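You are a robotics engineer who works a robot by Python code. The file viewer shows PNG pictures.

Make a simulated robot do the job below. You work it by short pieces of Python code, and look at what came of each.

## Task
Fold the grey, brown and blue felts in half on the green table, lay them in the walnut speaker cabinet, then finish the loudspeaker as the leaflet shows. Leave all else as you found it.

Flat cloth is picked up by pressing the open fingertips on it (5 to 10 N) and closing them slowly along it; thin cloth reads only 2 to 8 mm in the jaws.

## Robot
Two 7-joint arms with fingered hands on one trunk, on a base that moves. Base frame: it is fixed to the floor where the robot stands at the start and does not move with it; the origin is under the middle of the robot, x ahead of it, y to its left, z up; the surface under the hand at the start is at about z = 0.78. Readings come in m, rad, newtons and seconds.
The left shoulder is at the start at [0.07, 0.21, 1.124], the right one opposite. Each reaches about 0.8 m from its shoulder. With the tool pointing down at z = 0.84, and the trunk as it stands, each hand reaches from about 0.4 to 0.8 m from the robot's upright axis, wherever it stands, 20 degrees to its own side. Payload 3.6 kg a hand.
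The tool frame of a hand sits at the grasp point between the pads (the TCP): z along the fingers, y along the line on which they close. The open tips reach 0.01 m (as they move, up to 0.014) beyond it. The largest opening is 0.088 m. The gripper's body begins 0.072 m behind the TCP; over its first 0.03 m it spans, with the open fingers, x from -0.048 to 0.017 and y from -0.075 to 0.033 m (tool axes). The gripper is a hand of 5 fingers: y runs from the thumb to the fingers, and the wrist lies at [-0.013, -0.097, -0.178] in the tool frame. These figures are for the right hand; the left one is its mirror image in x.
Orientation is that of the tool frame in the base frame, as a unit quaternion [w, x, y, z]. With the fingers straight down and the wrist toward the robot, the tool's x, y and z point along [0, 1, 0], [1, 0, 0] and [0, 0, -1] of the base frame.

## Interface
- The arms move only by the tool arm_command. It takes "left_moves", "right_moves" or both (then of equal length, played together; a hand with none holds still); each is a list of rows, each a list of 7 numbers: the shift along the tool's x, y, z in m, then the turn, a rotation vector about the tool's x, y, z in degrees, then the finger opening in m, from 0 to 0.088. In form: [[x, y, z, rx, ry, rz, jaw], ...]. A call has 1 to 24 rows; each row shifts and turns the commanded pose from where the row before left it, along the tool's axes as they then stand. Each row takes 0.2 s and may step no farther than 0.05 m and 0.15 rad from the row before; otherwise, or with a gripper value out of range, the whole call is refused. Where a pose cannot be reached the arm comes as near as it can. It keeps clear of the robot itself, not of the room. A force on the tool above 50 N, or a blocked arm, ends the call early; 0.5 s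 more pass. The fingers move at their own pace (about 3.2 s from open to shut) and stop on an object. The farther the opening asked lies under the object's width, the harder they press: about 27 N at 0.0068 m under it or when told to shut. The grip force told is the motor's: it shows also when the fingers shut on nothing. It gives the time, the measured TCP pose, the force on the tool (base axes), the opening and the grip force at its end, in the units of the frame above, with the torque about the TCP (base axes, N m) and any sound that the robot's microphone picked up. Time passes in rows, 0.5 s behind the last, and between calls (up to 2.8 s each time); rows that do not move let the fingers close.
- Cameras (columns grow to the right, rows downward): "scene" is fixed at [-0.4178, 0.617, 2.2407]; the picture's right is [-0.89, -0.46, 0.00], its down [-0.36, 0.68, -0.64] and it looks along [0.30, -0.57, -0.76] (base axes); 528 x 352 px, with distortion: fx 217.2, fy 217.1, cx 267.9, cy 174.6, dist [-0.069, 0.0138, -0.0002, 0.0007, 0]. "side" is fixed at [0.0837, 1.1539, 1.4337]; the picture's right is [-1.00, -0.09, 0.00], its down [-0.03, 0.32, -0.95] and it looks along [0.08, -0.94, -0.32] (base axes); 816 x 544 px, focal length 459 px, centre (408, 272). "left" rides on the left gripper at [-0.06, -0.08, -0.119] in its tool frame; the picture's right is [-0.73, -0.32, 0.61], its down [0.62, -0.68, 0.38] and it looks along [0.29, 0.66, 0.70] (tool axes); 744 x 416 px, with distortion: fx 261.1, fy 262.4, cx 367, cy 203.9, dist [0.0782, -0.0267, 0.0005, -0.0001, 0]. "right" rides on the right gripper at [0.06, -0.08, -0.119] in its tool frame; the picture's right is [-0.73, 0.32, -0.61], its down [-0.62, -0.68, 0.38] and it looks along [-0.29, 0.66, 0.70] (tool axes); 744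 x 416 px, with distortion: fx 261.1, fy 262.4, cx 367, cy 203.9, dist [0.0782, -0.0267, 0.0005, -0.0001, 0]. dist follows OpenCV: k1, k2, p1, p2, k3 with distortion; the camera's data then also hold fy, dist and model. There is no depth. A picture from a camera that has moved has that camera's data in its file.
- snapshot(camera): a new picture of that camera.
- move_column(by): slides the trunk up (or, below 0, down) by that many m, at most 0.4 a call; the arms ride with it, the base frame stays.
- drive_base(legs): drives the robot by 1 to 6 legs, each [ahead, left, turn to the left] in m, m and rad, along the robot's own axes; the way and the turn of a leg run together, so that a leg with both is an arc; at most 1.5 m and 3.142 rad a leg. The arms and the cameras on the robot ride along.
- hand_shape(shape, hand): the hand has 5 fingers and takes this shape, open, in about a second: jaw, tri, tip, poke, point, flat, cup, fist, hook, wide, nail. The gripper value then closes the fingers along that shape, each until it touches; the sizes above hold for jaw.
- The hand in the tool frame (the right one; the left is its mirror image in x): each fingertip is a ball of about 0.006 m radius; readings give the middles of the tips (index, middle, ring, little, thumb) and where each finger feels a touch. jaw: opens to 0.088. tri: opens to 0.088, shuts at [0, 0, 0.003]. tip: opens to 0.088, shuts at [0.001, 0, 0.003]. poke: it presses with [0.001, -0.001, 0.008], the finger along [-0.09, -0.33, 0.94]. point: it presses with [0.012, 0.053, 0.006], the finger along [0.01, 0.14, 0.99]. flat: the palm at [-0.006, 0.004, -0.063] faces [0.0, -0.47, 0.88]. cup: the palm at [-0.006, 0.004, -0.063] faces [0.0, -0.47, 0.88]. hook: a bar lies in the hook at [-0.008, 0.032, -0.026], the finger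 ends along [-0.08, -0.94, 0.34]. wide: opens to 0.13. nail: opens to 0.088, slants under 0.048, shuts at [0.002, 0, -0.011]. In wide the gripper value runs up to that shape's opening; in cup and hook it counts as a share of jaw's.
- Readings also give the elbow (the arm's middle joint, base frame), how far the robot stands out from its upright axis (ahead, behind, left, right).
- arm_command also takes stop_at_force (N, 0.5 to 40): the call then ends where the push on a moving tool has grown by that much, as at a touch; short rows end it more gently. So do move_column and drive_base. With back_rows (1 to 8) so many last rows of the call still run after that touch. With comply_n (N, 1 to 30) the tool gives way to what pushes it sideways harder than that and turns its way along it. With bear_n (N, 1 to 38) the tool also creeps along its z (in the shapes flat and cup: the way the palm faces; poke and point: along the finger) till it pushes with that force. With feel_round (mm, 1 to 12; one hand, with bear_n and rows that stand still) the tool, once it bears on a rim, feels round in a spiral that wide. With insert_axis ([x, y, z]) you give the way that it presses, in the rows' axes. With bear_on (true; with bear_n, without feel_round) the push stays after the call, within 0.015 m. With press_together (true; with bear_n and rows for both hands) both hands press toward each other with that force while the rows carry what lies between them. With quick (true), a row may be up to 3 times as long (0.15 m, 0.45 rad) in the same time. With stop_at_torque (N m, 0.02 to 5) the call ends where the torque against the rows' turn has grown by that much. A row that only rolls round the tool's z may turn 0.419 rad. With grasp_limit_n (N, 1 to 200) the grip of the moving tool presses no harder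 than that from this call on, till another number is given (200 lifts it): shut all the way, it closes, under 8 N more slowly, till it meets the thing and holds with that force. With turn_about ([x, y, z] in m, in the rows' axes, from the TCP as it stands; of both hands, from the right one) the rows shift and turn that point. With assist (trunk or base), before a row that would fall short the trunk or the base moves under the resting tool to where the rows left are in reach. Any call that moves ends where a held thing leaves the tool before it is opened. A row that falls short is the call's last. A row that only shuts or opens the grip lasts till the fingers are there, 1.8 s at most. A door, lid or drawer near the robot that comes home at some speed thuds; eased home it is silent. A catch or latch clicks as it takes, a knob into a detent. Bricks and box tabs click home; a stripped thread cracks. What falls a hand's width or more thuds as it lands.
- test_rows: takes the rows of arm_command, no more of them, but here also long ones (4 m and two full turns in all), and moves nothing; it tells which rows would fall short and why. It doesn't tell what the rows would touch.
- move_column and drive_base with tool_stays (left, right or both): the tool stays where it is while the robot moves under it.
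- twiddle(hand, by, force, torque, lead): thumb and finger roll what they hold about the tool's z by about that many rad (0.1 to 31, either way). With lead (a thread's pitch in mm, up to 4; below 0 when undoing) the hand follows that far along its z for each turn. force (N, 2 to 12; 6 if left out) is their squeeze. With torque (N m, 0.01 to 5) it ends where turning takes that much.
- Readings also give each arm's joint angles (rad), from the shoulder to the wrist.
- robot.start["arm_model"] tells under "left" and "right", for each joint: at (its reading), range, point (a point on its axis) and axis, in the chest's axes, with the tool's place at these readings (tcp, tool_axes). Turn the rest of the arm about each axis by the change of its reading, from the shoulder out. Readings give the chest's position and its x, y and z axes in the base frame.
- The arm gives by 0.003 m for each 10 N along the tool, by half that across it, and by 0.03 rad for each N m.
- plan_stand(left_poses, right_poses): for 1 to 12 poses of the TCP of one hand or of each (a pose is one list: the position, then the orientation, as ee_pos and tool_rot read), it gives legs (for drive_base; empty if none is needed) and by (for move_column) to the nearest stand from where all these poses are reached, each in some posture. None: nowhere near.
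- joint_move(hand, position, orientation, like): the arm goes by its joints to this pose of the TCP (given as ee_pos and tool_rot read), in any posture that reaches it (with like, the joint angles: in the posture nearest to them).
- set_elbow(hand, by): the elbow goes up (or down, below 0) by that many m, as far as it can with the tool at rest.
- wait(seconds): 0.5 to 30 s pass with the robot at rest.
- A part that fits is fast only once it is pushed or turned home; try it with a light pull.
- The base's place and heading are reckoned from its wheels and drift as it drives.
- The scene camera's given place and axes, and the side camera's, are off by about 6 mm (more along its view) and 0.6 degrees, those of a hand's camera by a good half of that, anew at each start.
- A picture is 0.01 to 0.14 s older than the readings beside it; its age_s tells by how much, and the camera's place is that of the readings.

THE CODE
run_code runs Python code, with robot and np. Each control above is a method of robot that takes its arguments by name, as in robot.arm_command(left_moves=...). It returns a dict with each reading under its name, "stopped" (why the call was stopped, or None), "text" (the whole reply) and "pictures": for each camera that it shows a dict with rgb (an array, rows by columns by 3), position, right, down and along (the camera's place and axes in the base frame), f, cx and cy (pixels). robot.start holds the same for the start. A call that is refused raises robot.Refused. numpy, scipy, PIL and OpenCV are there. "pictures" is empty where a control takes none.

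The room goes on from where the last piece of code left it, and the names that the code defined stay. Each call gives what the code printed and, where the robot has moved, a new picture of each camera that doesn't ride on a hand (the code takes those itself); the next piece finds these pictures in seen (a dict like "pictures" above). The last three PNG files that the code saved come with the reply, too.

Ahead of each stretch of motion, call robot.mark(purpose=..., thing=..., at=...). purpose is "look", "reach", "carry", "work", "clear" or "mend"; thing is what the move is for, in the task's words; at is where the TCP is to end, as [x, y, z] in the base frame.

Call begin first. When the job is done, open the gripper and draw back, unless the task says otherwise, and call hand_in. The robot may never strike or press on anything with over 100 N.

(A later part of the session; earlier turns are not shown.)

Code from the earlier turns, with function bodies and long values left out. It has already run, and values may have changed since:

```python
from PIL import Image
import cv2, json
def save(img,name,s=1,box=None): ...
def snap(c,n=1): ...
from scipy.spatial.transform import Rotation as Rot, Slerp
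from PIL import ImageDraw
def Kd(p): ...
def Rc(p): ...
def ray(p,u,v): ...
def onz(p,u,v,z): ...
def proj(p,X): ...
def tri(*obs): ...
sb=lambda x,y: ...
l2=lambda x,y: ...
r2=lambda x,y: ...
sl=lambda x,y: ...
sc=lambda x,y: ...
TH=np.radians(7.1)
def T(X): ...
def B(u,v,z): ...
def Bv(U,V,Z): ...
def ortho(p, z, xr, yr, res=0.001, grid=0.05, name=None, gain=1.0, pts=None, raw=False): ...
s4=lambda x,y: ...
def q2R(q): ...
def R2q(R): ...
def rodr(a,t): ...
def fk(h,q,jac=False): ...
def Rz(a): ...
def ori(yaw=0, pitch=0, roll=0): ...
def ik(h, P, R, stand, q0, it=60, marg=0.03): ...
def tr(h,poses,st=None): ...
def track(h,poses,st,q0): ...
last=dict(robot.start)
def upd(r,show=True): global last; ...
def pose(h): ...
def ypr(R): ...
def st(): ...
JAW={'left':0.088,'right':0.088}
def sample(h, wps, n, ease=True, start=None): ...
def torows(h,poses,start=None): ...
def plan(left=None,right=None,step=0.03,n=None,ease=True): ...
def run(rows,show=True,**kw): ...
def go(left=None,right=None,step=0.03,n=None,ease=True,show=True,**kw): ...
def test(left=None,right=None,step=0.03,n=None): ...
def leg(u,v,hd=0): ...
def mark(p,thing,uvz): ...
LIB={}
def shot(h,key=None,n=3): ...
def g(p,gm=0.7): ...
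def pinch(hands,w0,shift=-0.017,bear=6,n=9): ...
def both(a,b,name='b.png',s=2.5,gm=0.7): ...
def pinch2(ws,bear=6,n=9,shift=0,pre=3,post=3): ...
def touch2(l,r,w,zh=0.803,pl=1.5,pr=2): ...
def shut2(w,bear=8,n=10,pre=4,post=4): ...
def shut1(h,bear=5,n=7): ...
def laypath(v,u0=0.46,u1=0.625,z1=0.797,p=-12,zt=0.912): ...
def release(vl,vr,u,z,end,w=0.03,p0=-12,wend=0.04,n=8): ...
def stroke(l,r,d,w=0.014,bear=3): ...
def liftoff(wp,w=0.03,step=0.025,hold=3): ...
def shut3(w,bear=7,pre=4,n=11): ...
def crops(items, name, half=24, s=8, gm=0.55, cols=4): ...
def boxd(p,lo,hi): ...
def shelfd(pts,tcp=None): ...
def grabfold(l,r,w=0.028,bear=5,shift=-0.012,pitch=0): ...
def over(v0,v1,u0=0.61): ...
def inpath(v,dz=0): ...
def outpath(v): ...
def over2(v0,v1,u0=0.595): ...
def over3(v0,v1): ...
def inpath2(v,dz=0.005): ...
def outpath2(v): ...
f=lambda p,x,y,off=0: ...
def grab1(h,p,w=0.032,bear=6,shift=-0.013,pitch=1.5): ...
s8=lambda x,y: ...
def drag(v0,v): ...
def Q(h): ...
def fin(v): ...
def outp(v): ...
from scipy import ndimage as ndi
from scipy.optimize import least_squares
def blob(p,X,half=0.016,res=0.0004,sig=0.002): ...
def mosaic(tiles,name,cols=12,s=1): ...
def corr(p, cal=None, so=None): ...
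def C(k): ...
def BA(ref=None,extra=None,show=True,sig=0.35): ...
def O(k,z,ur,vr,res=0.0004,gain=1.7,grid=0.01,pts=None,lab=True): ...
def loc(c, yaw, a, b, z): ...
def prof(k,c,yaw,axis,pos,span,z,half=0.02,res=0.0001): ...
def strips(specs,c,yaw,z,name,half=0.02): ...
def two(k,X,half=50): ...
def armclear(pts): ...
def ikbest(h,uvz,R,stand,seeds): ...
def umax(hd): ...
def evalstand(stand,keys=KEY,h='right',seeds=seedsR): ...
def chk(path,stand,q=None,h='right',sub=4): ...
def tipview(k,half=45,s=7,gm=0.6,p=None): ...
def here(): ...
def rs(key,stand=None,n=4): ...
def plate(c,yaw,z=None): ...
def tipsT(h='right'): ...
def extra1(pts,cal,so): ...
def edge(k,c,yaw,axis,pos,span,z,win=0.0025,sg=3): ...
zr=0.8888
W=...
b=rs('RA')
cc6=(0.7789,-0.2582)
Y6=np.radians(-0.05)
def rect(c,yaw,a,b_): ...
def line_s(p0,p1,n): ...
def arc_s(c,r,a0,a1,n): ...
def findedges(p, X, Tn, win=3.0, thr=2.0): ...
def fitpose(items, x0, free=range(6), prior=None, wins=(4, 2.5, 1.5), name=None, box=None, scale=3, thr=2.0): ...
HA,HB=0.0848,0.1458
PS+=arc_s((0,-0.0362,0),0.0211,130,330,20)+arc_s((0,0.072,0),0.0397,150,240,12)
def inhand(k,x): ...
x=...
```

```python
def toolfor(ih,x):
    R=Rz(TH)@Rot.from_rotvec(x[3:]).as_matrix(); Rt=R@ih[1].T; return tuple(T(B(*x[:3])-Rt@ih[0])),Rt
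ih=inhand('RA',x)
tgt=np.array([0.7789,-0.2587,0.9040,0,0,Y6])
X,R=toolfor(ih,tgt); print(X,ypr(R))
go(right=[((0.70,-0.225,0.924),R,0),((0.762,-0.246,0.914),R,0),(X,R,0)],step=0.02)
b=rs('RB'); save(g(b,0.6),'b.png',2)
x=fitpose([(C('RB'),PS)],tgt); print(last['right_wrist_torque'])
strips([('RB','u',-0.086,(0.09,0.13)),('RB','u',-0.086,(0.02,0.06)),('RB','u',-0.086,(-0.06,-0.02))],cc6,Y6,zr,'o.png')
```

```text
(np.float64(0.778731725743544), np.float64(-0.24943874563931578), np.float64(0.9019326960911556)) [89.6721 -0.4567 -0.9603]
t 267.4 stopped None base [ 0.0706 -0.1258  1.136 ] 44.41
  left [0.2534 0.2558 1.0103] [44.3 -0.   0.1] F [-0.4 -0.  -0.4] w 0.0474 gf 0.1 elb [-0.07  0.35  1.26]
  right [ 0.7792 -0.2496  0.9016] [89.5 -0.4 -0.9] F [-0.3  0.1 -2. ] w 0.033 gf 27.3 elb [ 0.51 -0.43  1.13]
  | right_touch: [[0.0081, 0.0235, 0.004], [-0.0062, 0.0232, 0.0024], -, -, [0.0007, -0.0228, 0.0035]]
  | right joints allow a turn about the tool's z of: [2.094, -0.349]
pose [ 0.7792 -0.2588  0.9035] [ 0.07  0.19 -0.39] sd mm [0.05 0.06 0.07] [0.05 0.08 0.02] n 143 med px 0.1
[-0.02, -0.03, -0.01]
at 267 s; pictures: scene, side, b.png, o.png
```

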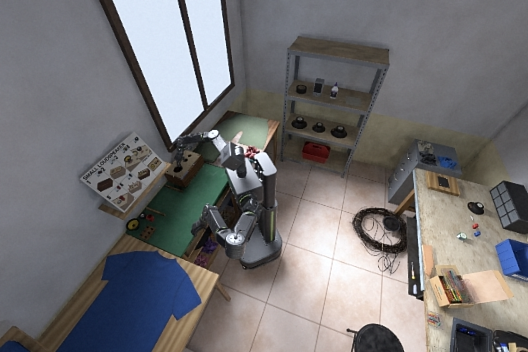

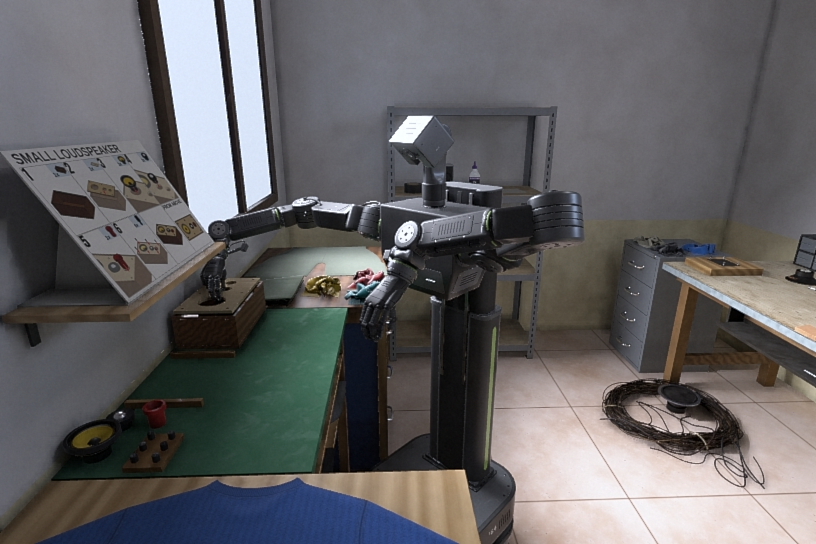

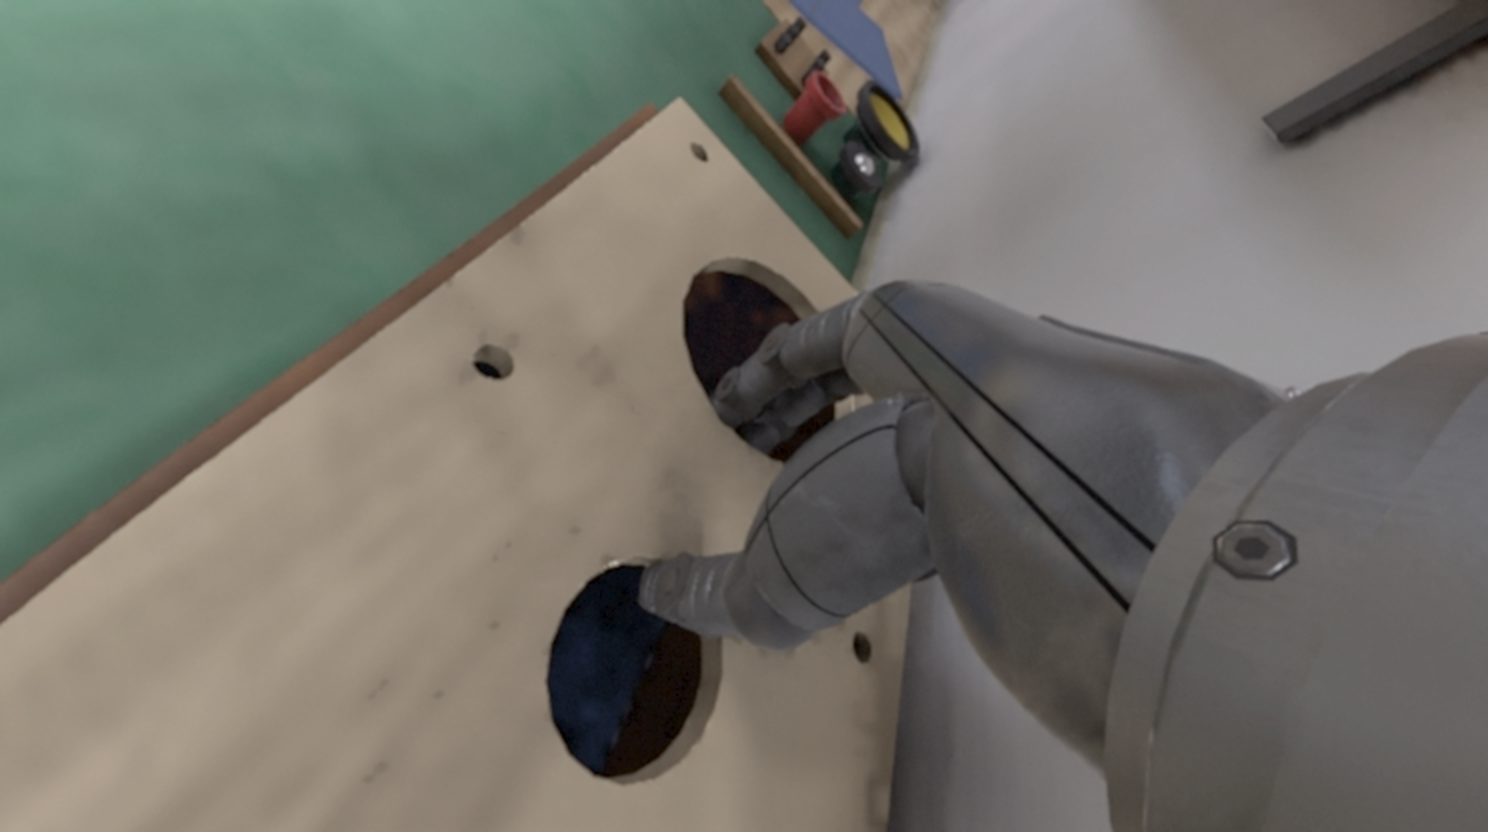

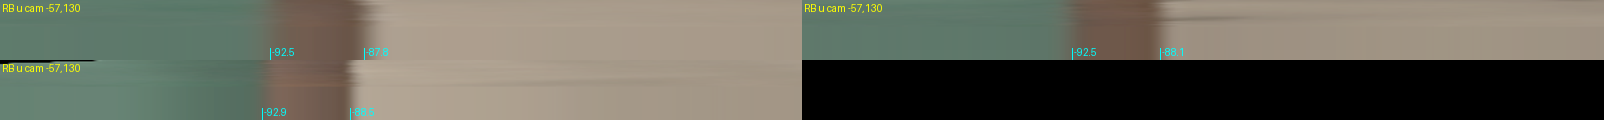

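```python
p=C('RB')
crops([(p,(0.6865,-0.1062,zr),'NL outer')],'k.png',half=20,s=16,cols=1)
mosaic([O('RB',zr,(0.67,0.72),(-0.14,-0.07),0.0001,grid=0.005,pts=rect(cc6,Y6,0.0918,0.152))],'o.png',1)
print([np.round(edge('RB',cc6,Y6,'u',-0.0925,(b0,b0+0.02),zr,win=0.002)[0]*1e3,2) for b0 in np.arange(-0.08,0.13,0.02)])
print(edge('RB',cc6,Y6,'v',0.152,(-0.0915,-0.0895),zr,win=0.005,sg=8))
```

```text
[np.float64(-92.7), np.float64(-92.79), np.float64(-92.76), np.float64(-92.75), np.float64(-92.75), np.float64(-92.68), np.float64(-92.61), np.float64(-92.56), np.float64(-92.54), np.float64(-92.6), np.float64(-92.54)]
(0.1524560900423899, 0.672571613092001, 1.6945984982141347)
at 267 s; pictures: k.png, o.png
```

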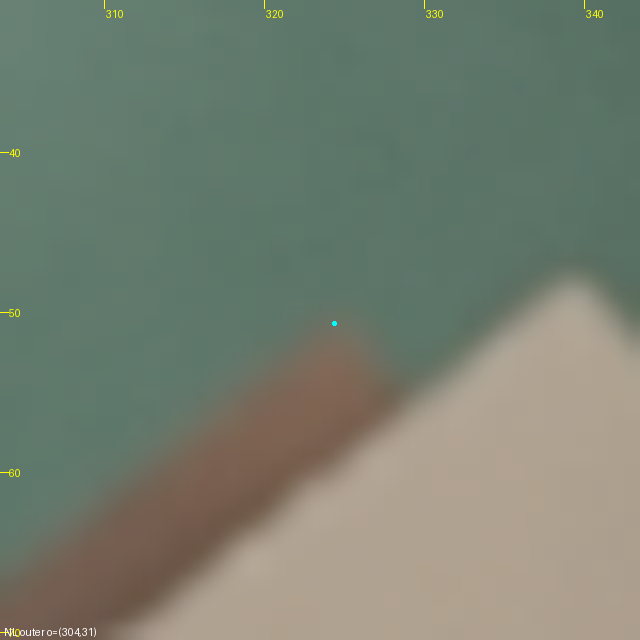

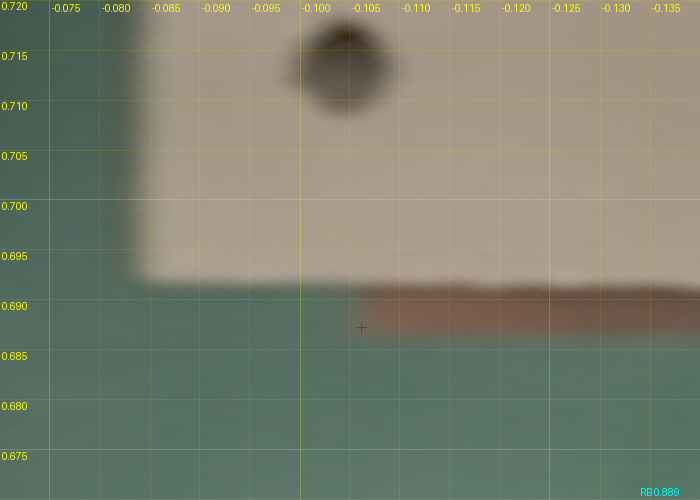

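```python
cc6=(0.778,-0.258); Y6=np.radians(-0.13)
ih=inhand('RB',x)
X1,R=toolfor(ih,np.array([0.778,-0.2585,0.9005,0,0,Y6])); X2=(X1[0],X1[1],X1[2]-0.0145)
go(right=[(X1,R,0),(X2,R,0)],n=8,ease=False,stop_at_force=6)
print(last['right_wrist_torque'])
b=rs('RC'); save(g(b,0.6),'b.png',2)
t=T(pose('right')[0]); x=fitpose([(C('RC'),PS)],[t[0],t[1]-0.0092,t[2]+0.002,0,0,Y6])
```

```text
t 269.4 stopped None base [ 0.0706 -0.1258  1.1361] 44.41
  left [0.253  0.2558 1.0104] [44.3  0.1  0.1] F [-0.4 -0.  -0.6] w 0.0474 gf 0.1 elb [-0.07  0.35  1.26]
  right [ 0.7778 -0.2498  0.886 ] [89.5 -0.5 -0.9] F [ 0.6 -1.3  3. ] w 0.033 gf 26.8 elb [ 0.51 -0.42  1.13]
  | right_touch: [[0.0085, 0.023, 0.0045], [-0.0059, 0.0224, 0.0034], -, -, [0.0006, -0.0221, 0.0032]]
  | right joints allow a turn about the tool's z of: [2.094, -0.349]
[-0.06, -0.01, 0.0]
pose [ 0.778  -0.2591  0.8887] [-0.15  0.07 -0.36] sd mm [0.03 0.04 0.05] [0.04 0.06 0.02] n 141 med px 0.11
at 269 s; pictures: scene, side, b.png
```

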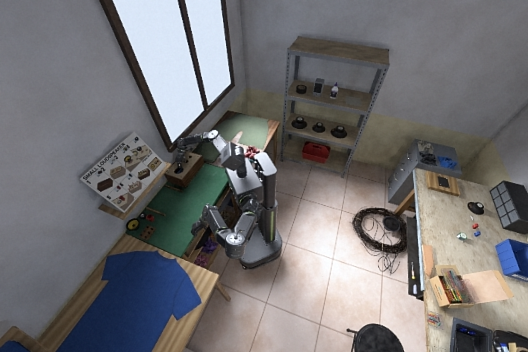

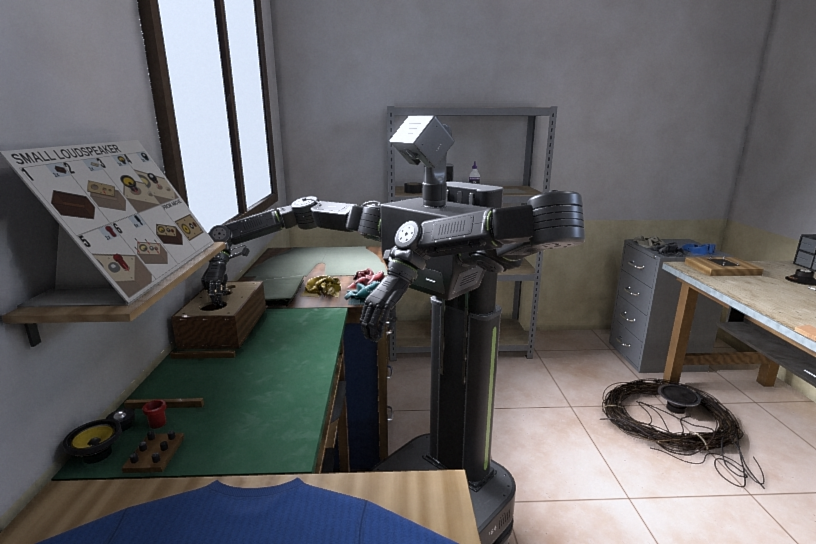

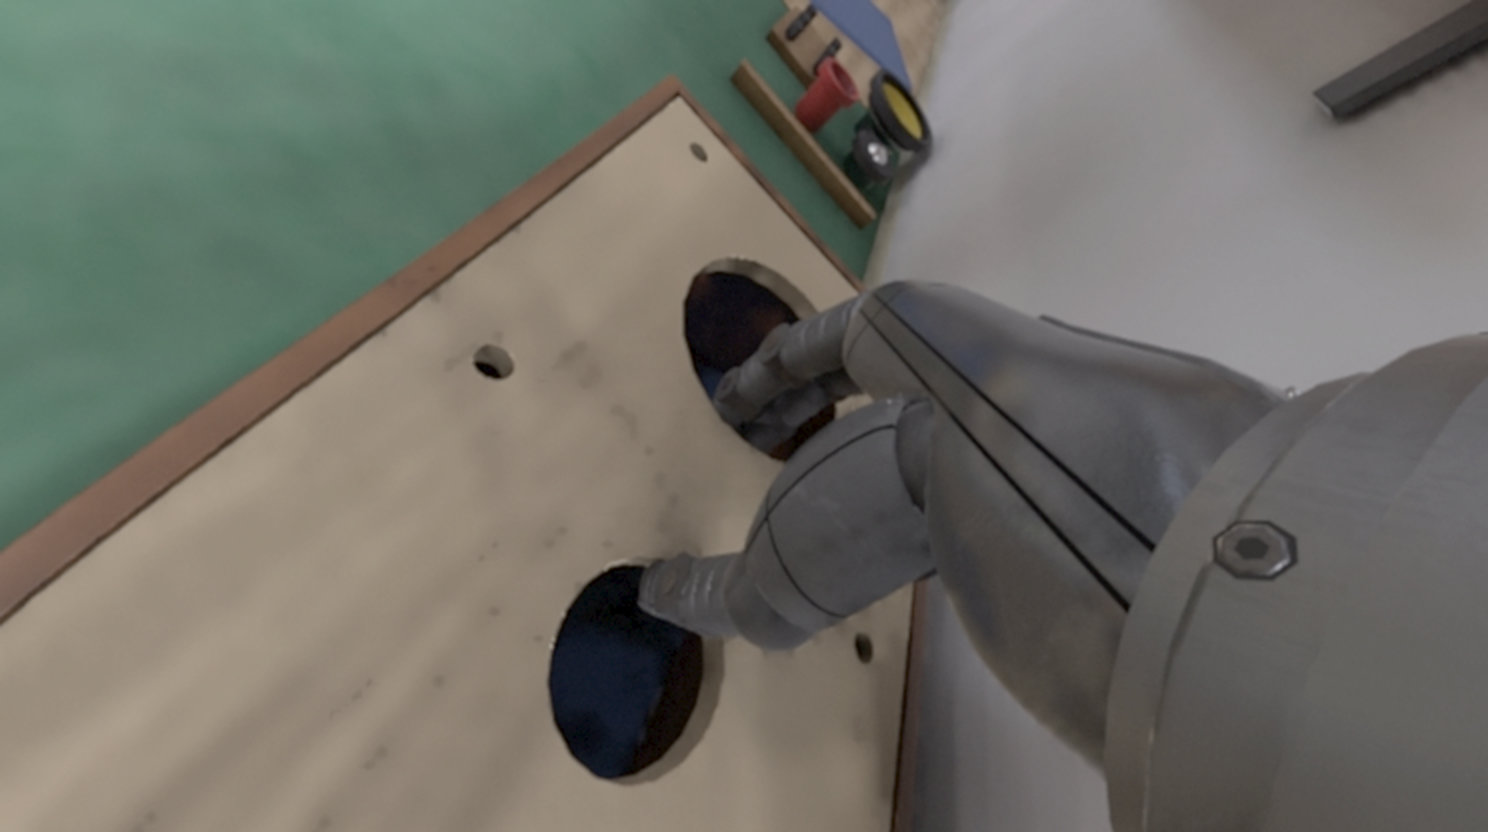

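```python
mark('work','baffle',(0.778,-0.25,0.885))
r=upd(robot.arm_command(right_moves=[[0,0,0,0,0,0,0]]*5,bear_n=14))
print(last['right_wrist_torque'])
b=rs('RD')
t=T(pose('right')[0]); x=fitpose([(C('RD'),PS)],[t[0],t[1]-0.0092,0.8887,0,0,Y6])
a=shot('left'); save(g(a,0.6),'b.png',2)
```

```text
t 270.6 stopped None base [ 0.0706 -0.1258  1.1361] 44.41
  left [0.2524 0.2561 1.0102] [44.3  0.1  0.1] F [-0.6  0.2 -0.6] w 0.0474 gf 0.1 elb [-0.07  0.35  1.26]
  right [ 0.7775 -0.2495  0.8853] [89.5 -0.4 -1. ] F [-0.1 -2.6 10.4] w 0.033 gf 26.6 elb [ 0.51 -0.42  1.13]
  | left_mean force: [-0.45, 0.12, -0.43]
  | right_mean force: [0.8, -2.47, 8.52]
  | right_touch: [[0.0079, 0.0227, 0.0031], [-0.0071, 0.0223, 0.0025], -, -, [0.0015, -0.0225, 0.003]]
  | right joints allow a turn about the tool's z of: [2.094, -0.349]
[-0.05, 0.02, 0.06]
pose [ 0.7779 -0.259   0.8886] [-0.15  0.05 -0.35] sd mm [0.04 0.05 0.06] [0.04 0.07 0.02] n 141 med px 0.13
at 271 s; pictures: scene, side, b.png
```

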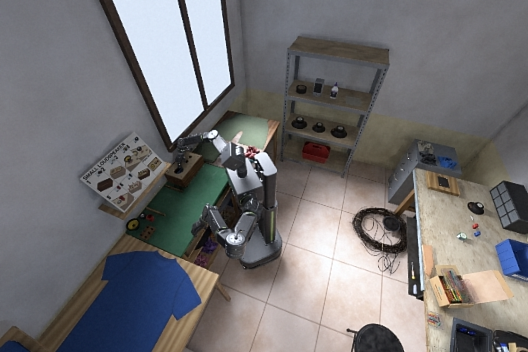

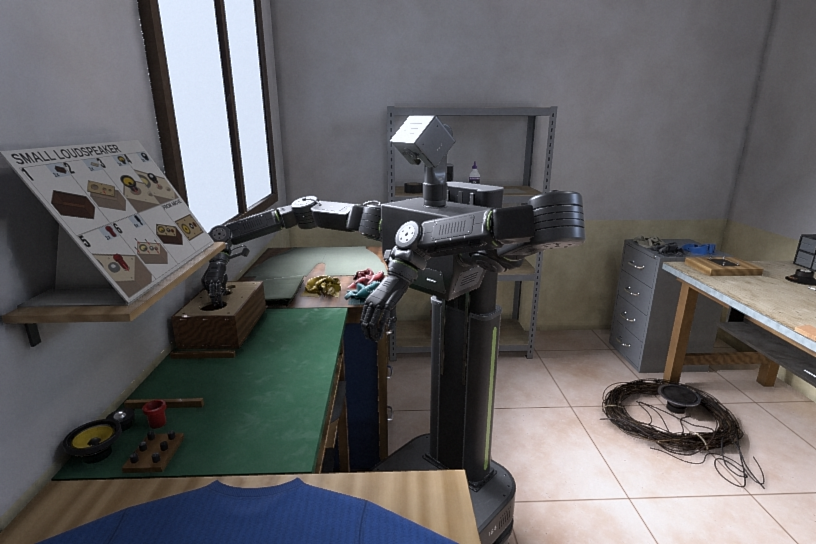

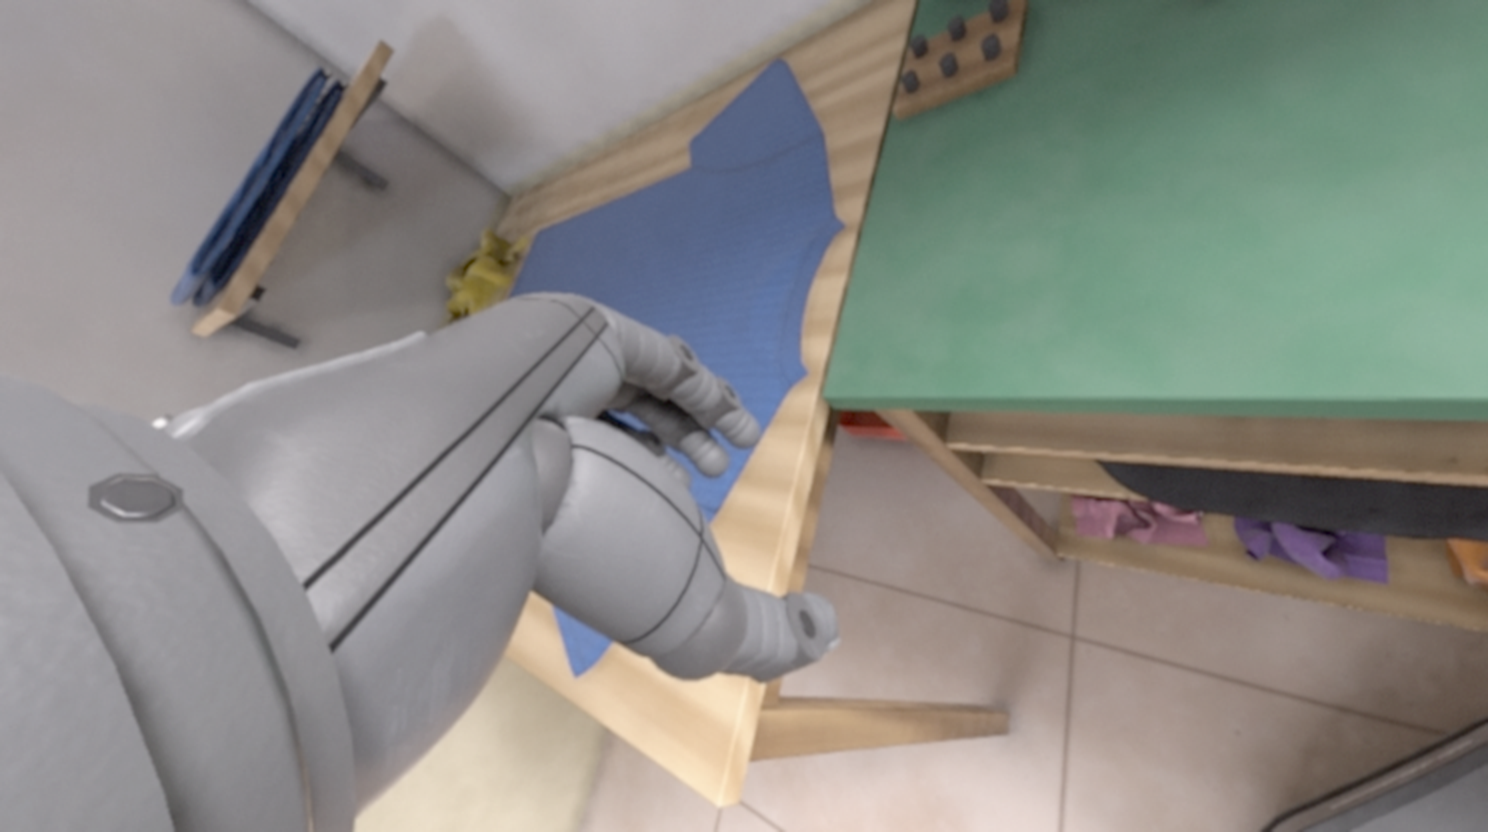

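```python
r=upd(robot.arm_command(right_moves=[[0,0,-0.002,0,0,0,0]]*2+[[0,0,0,0,0,0,0]]*2))
b=rs('RE')
t=T(pose('right')[0]); x=fitpose([(C('RE'),PS)],[t[0],t[1]-0.0092,t[2]+0.002,0,0,Y6])
```

```text
t 271.5 stopped None base [ 0.0706 -0.1258  1.136 ] 44.41
  left [0.2532 0.2559 1.0104] [44.3 -0.   0.1] F [-0.6  0.3 -0.5] w 0.0474 gf 0.2 elb [-0.07  0.35  1.26]
  right [ 0.7774 -0.2495  0.8858] [89.5 -0.5 -0.9] F [ 0.1 -1.9  4.3] w 0.033 gf 27.4 elb [ 0.51 -0.42  1.13]
  | left_mean force: [-0.72, -0.05, -0.42]
  | right_mean force: [0.1, -1.79, 4.62]
  | right_touch: [[0.008, 0.023, 0.004], [-0.0073, 0.0226, 0.0031], -, -, [0.0007, -0.0215, 0.0034]]
  | right joints allow a turn about the tool's z of: [2.094, -0.349]
pose [ 0.7779 -0.2591  0.8886] [-0.14  0.03 -0.37] sd mm [0.04 0.05 0.06] [0.04 0.07 0.02] n 140 med px 0.12
at 272 s; pictures: scene, side
```

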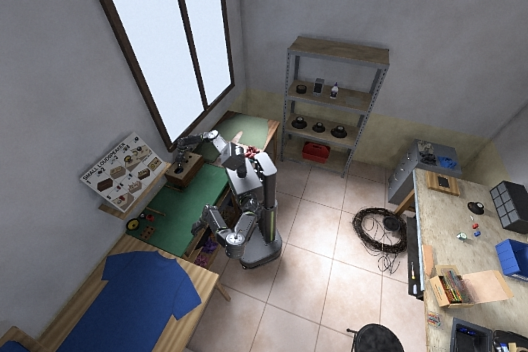

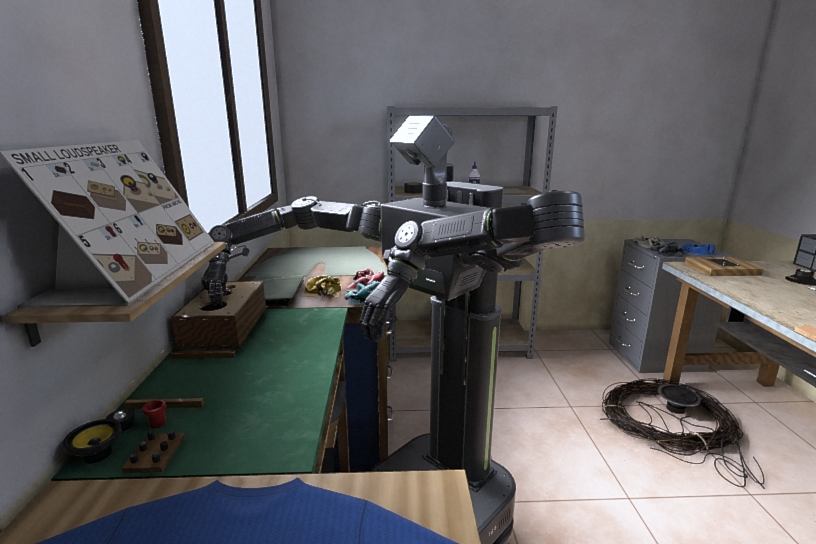

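```python
r=upd(robot.arm_command(right_moves=[[0,0,-0.0025,0,0,0,0]]*3+[[0,0,0,0,0,0,0]]*2))
b=rs('RE')
t=T(pose('right')[0]); x=fitpose([(C('RE'),PS)],[t[0],t[1]-0.0092,t[2]+0.002,0,0,Y6])
```

```text
t 272.7 stopped None base [ 0.0706 -0.1258  1.136 ] 44.41
  left [0.2536 0.2559 1.0104] [44.3  0.   0.3] F [-0.8  0.1 -0.1] w 0.0474 gf 0.0 elb [-0.07  0.35  1.26]
  right [ 0.7781 -0.2491  0.8915] [89.5 -0.5 -0.9] F [-0.3  0.5 -2.4] w 0.0328 gf 26.8 elb [ 0.51 -0.43  1.13]
  | left_mean force: [-0.72, -0.07, -0.04]
  | right_mean force: [-0.36, 0.03, -2.39]
  | right_touch: [[0.0083, 0.0228, 0.0038], [-0.0075, 0.0225, 0.0033], -, -, [0.0013, -0.022, 0.0029]]
  | right joints allow a turn about the tool's z of: [2.094, -0.349]
pose [ 0.7788 -0.2584  0.8934] [-0.23  1.   -0.25] sd mm [0.03 0.05 0.06] [0.04 0.06 0.02] n 140 med px 0.11
at 273 s; pictures: scene, side
```

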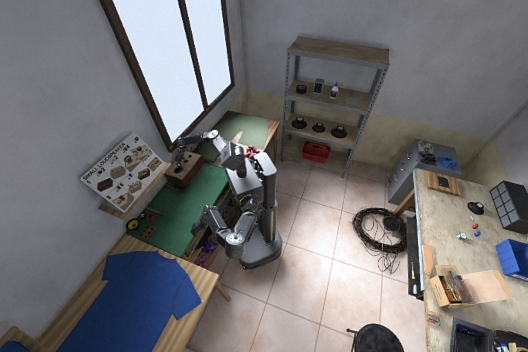

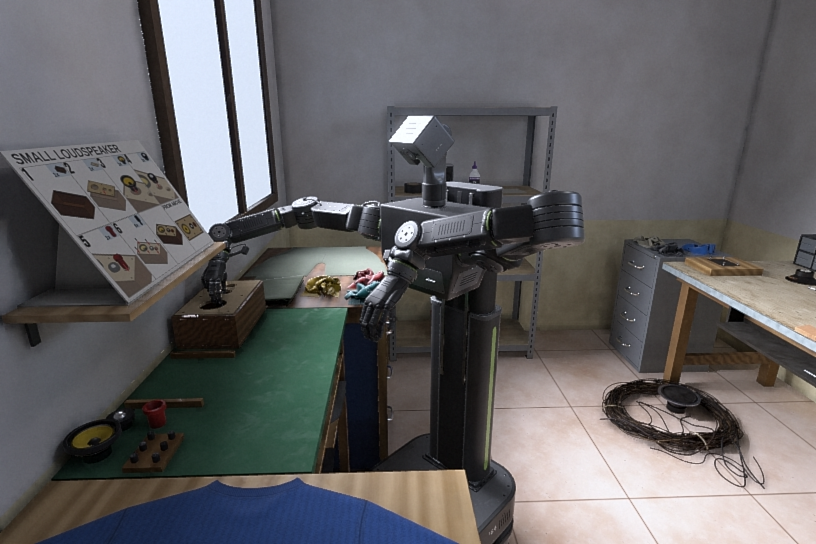

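```python
r=upd(robot.arm_command(right_moves=[[0,0,0.002,0,0,0,0]]*4+[[0,0,0,0,0,0,0]]*8,bear_n=32))
b=rs('RF'); save(g(b,0.6),'b.png',2)
t=T(pose('right')[0]); x=fitpose([(C('RF'),PS)],[t[0],t[1]-0.0092,0.8886,0,0,Y6])
```

```text
t 275.3 stopped None base [ 0.0706 -0.1259  1.1362] 44.41
  left [0.2494 0.2558 1.0108] [44.3  0.3 -0. ] F [ 0.2 -0.  -0.3] w 0.0474 gf 0.1 elb [-0.07  0.35  1.26]
  right [ 0.7783 -0.2494  0.8634] [89.6  0.3 -2.5] F [-0.4 -6.2 28. ] w 0.0259 gf 27.4 elb [ 0.52 -0.42  1.13]
  | left_mean force: [-0.26, 0.04, -0.4]
  | right_mean force: [0.5, -5.0, 16.45]
  | right_touch: [[0.0085, 0.0247, -0.0165], [-0.0094, 0.0254, -0.0161], [-0.0238, 0.0133, -0.0249], -, [0.0011, -0.0202, -0.0179]]
  | right joints allow a turn about the tool's z of: [2.269, -0.349]
pose [ 0.7786 -0.2566  0.8884] [-0.14  0.03 -0.03] sd mm [0.03 0.04 0.04] [0.03 0.05 0.02] n 141 med px 0.15
at 275 s; pictures: scene, side, b.png
```

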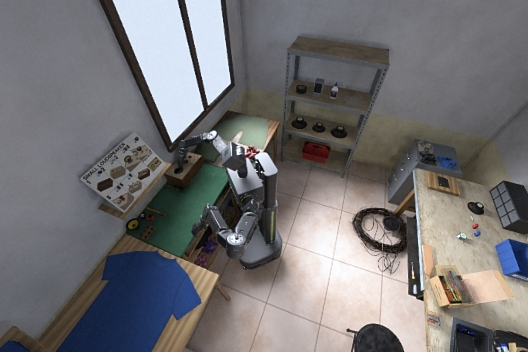

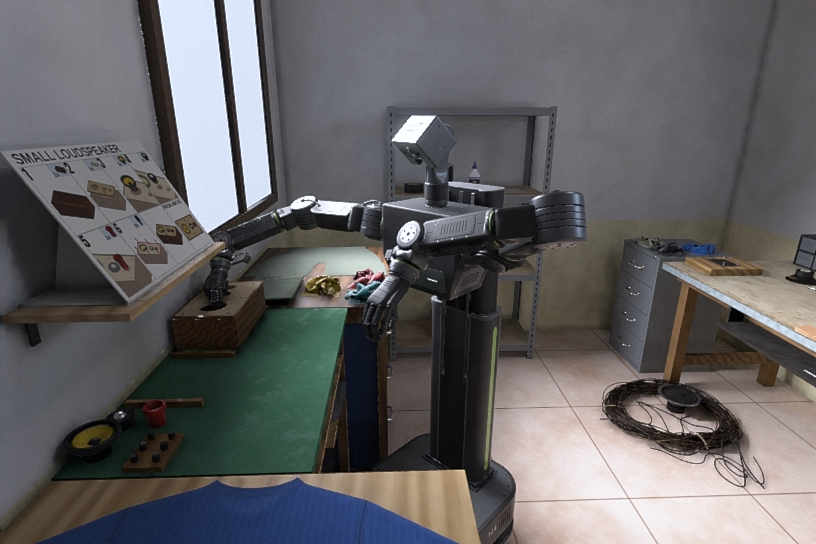

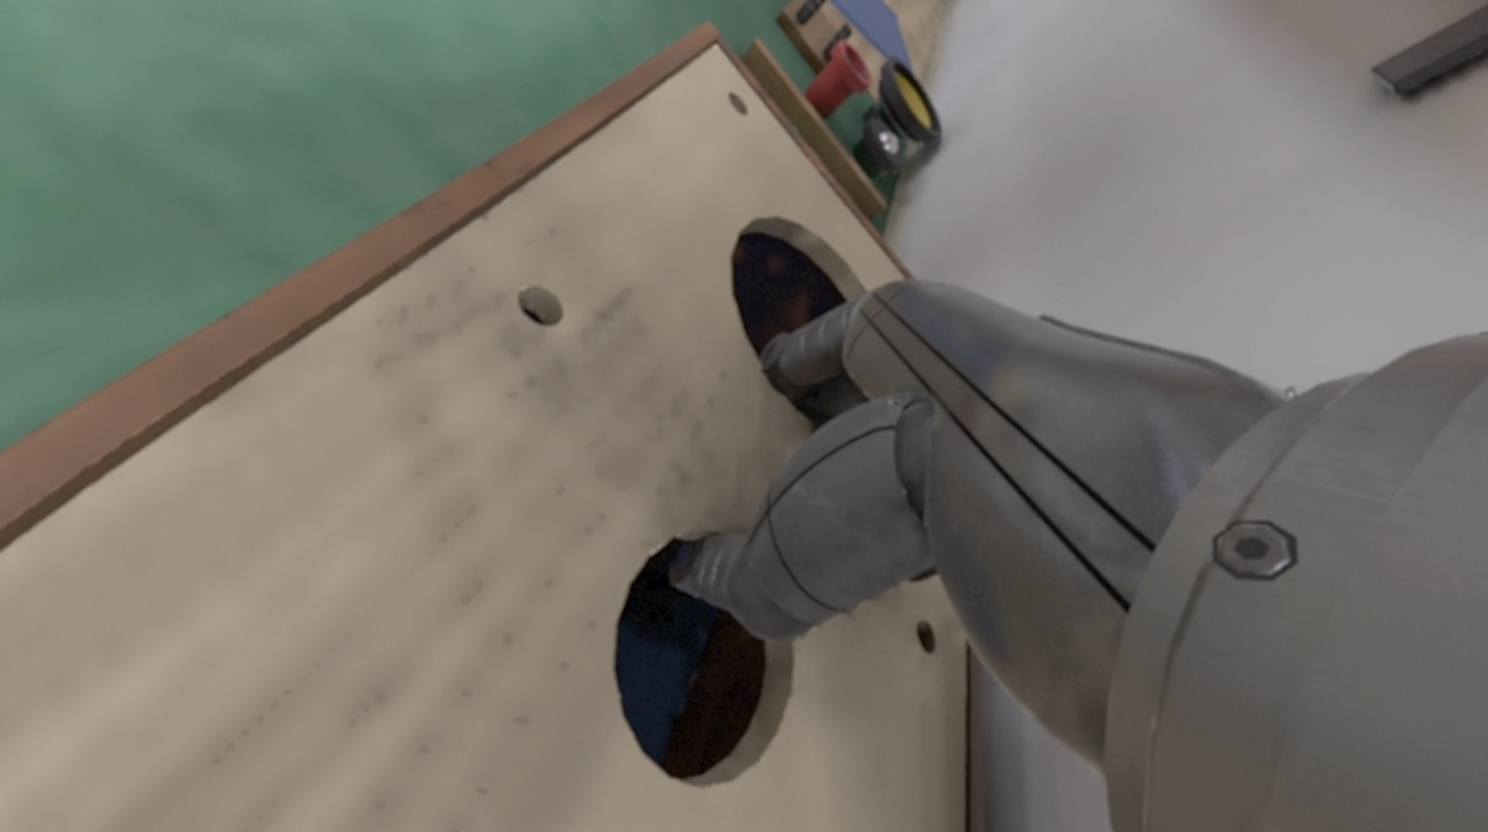

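```python
mark('clear','baffle',(0.778,-0.247,0.92))
r=upd(robot.arm_command(right_moves=[[0,0,-0.005,0,0,0,0.061]]*3+[[0,0.0005,-0.002,0,0,0,0.061]]*4)); JAW['right']=0.061
print(last['right_fingertips'])
```

```text
t 277.2 stopped None base [ 0.0706 -0.1258  1.136 ] 44.41
  left [0.2535 0.2559 1.0105] [44.3 -0.   0.1] F [-1.   0.4 -0.2] w 0.0474 gf 0.0 elb [-0.07  0.35  1.26]
  right [ 0.7785 -0.2475  0.873 ] [89.5 -0.7 -1.3] F [-0.4 -0.1  0.2] w 0.0602 gf 0.0 elb [ 0.51 -0.42  1.13]
  | right joints allow a turn about the tool's z of: [2.094, -0.349]
[[0.0069, 0.0366, 0.003], [-0.0074, 0.0362, 0.0031], [-0.021, -0.0057, -0.0463], [-0.0306, -0.0073, -0.0532], [-0.0007, -0.037, 0.0024]]
at 277 s; pictures: scene, side
```

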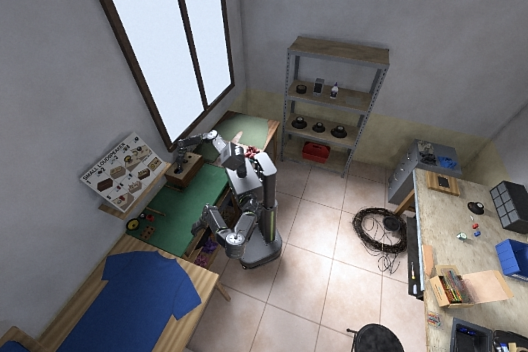

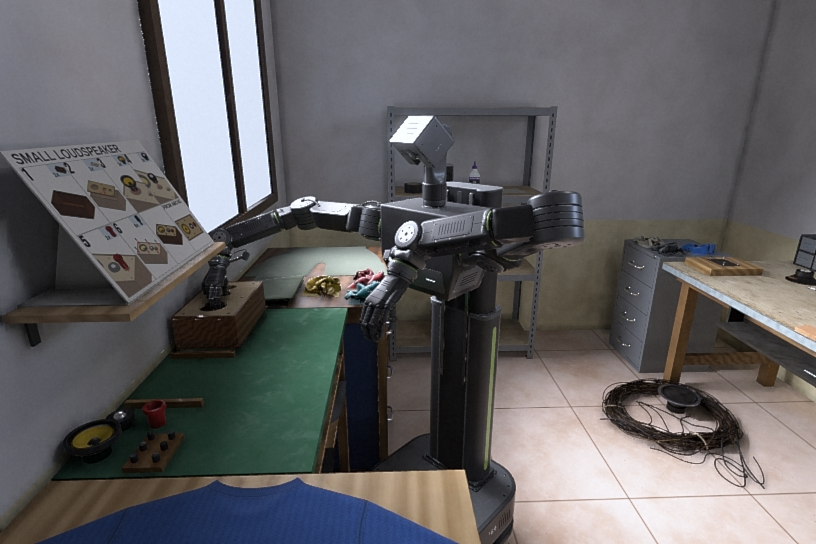

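```python
def circ(c,r,n=48): a=np.linspace(0,2*np.pi,n); return np.c_[c[0]+r*np.cos(a),c[1]+r*np.sin(a),np.full(n,c[2])]
def over(k,X,circs,half=45,s=6,gm=0.5,draw=True):
    p=C(k) if isinstance(k,str) else k; c=proj(p,B(*X)); x0,y0=int(c[0])-half,int(c[1])-half
    I=Image.fromarray(g(p,gm)).crop((x0,y0,x0+2*half,y0+2*half)).resize((2*half*s,2*half*s),Image.BICUBIC); D=ImageDraw.Draw(I,'RGBA')
    for cc_,r in circs:
        q=(proj(p,Bv(*circ(cc_,r,40).T))-[x0,y0]+.5)*s
        for x_ in q: D.ellipse([x_[0]-.7,x_[1]-.7,x_[0]+.7,x_[1]+.7],fill=(0,255,255,255))
    if isinstance(k,str): D.text((3,3),f'{k} o={x0},{y0} s={s}',fill='yellow')
    return np.array(I)
wc=np.array([0.831,0.342,0.831])
mosaic([over(k,wc-[0,0,0.015],[(wc,0.0475),(wc-[0,0,0.012],0.0475),(wc*[1,1,0]+[0,0,0.781],0.021)],50,5) for k in ['Rx','Rw','RC','Lg','Lp','Lk']],'o.png',3)
pc=np.array([0.7555,0.2455,0.831]); tc=np.array([0.830,0.254,0.810])
mosaic([over(k,(pc+tc)/2-[0,0,0.01],[(pc,0.023),(pc-[0,0,0.009],0.023),(pc*[1,1,0]+[0,0,0.781],0.0165),(tc,0.027),(tc-[0,0,0.006],0.027)],62,4) for k in ['Rx','RC','Lk','Lf','Lp','Rp']],'o2.png',3)
```

```text
at 277 s; pictures: o.png, o2.png
```

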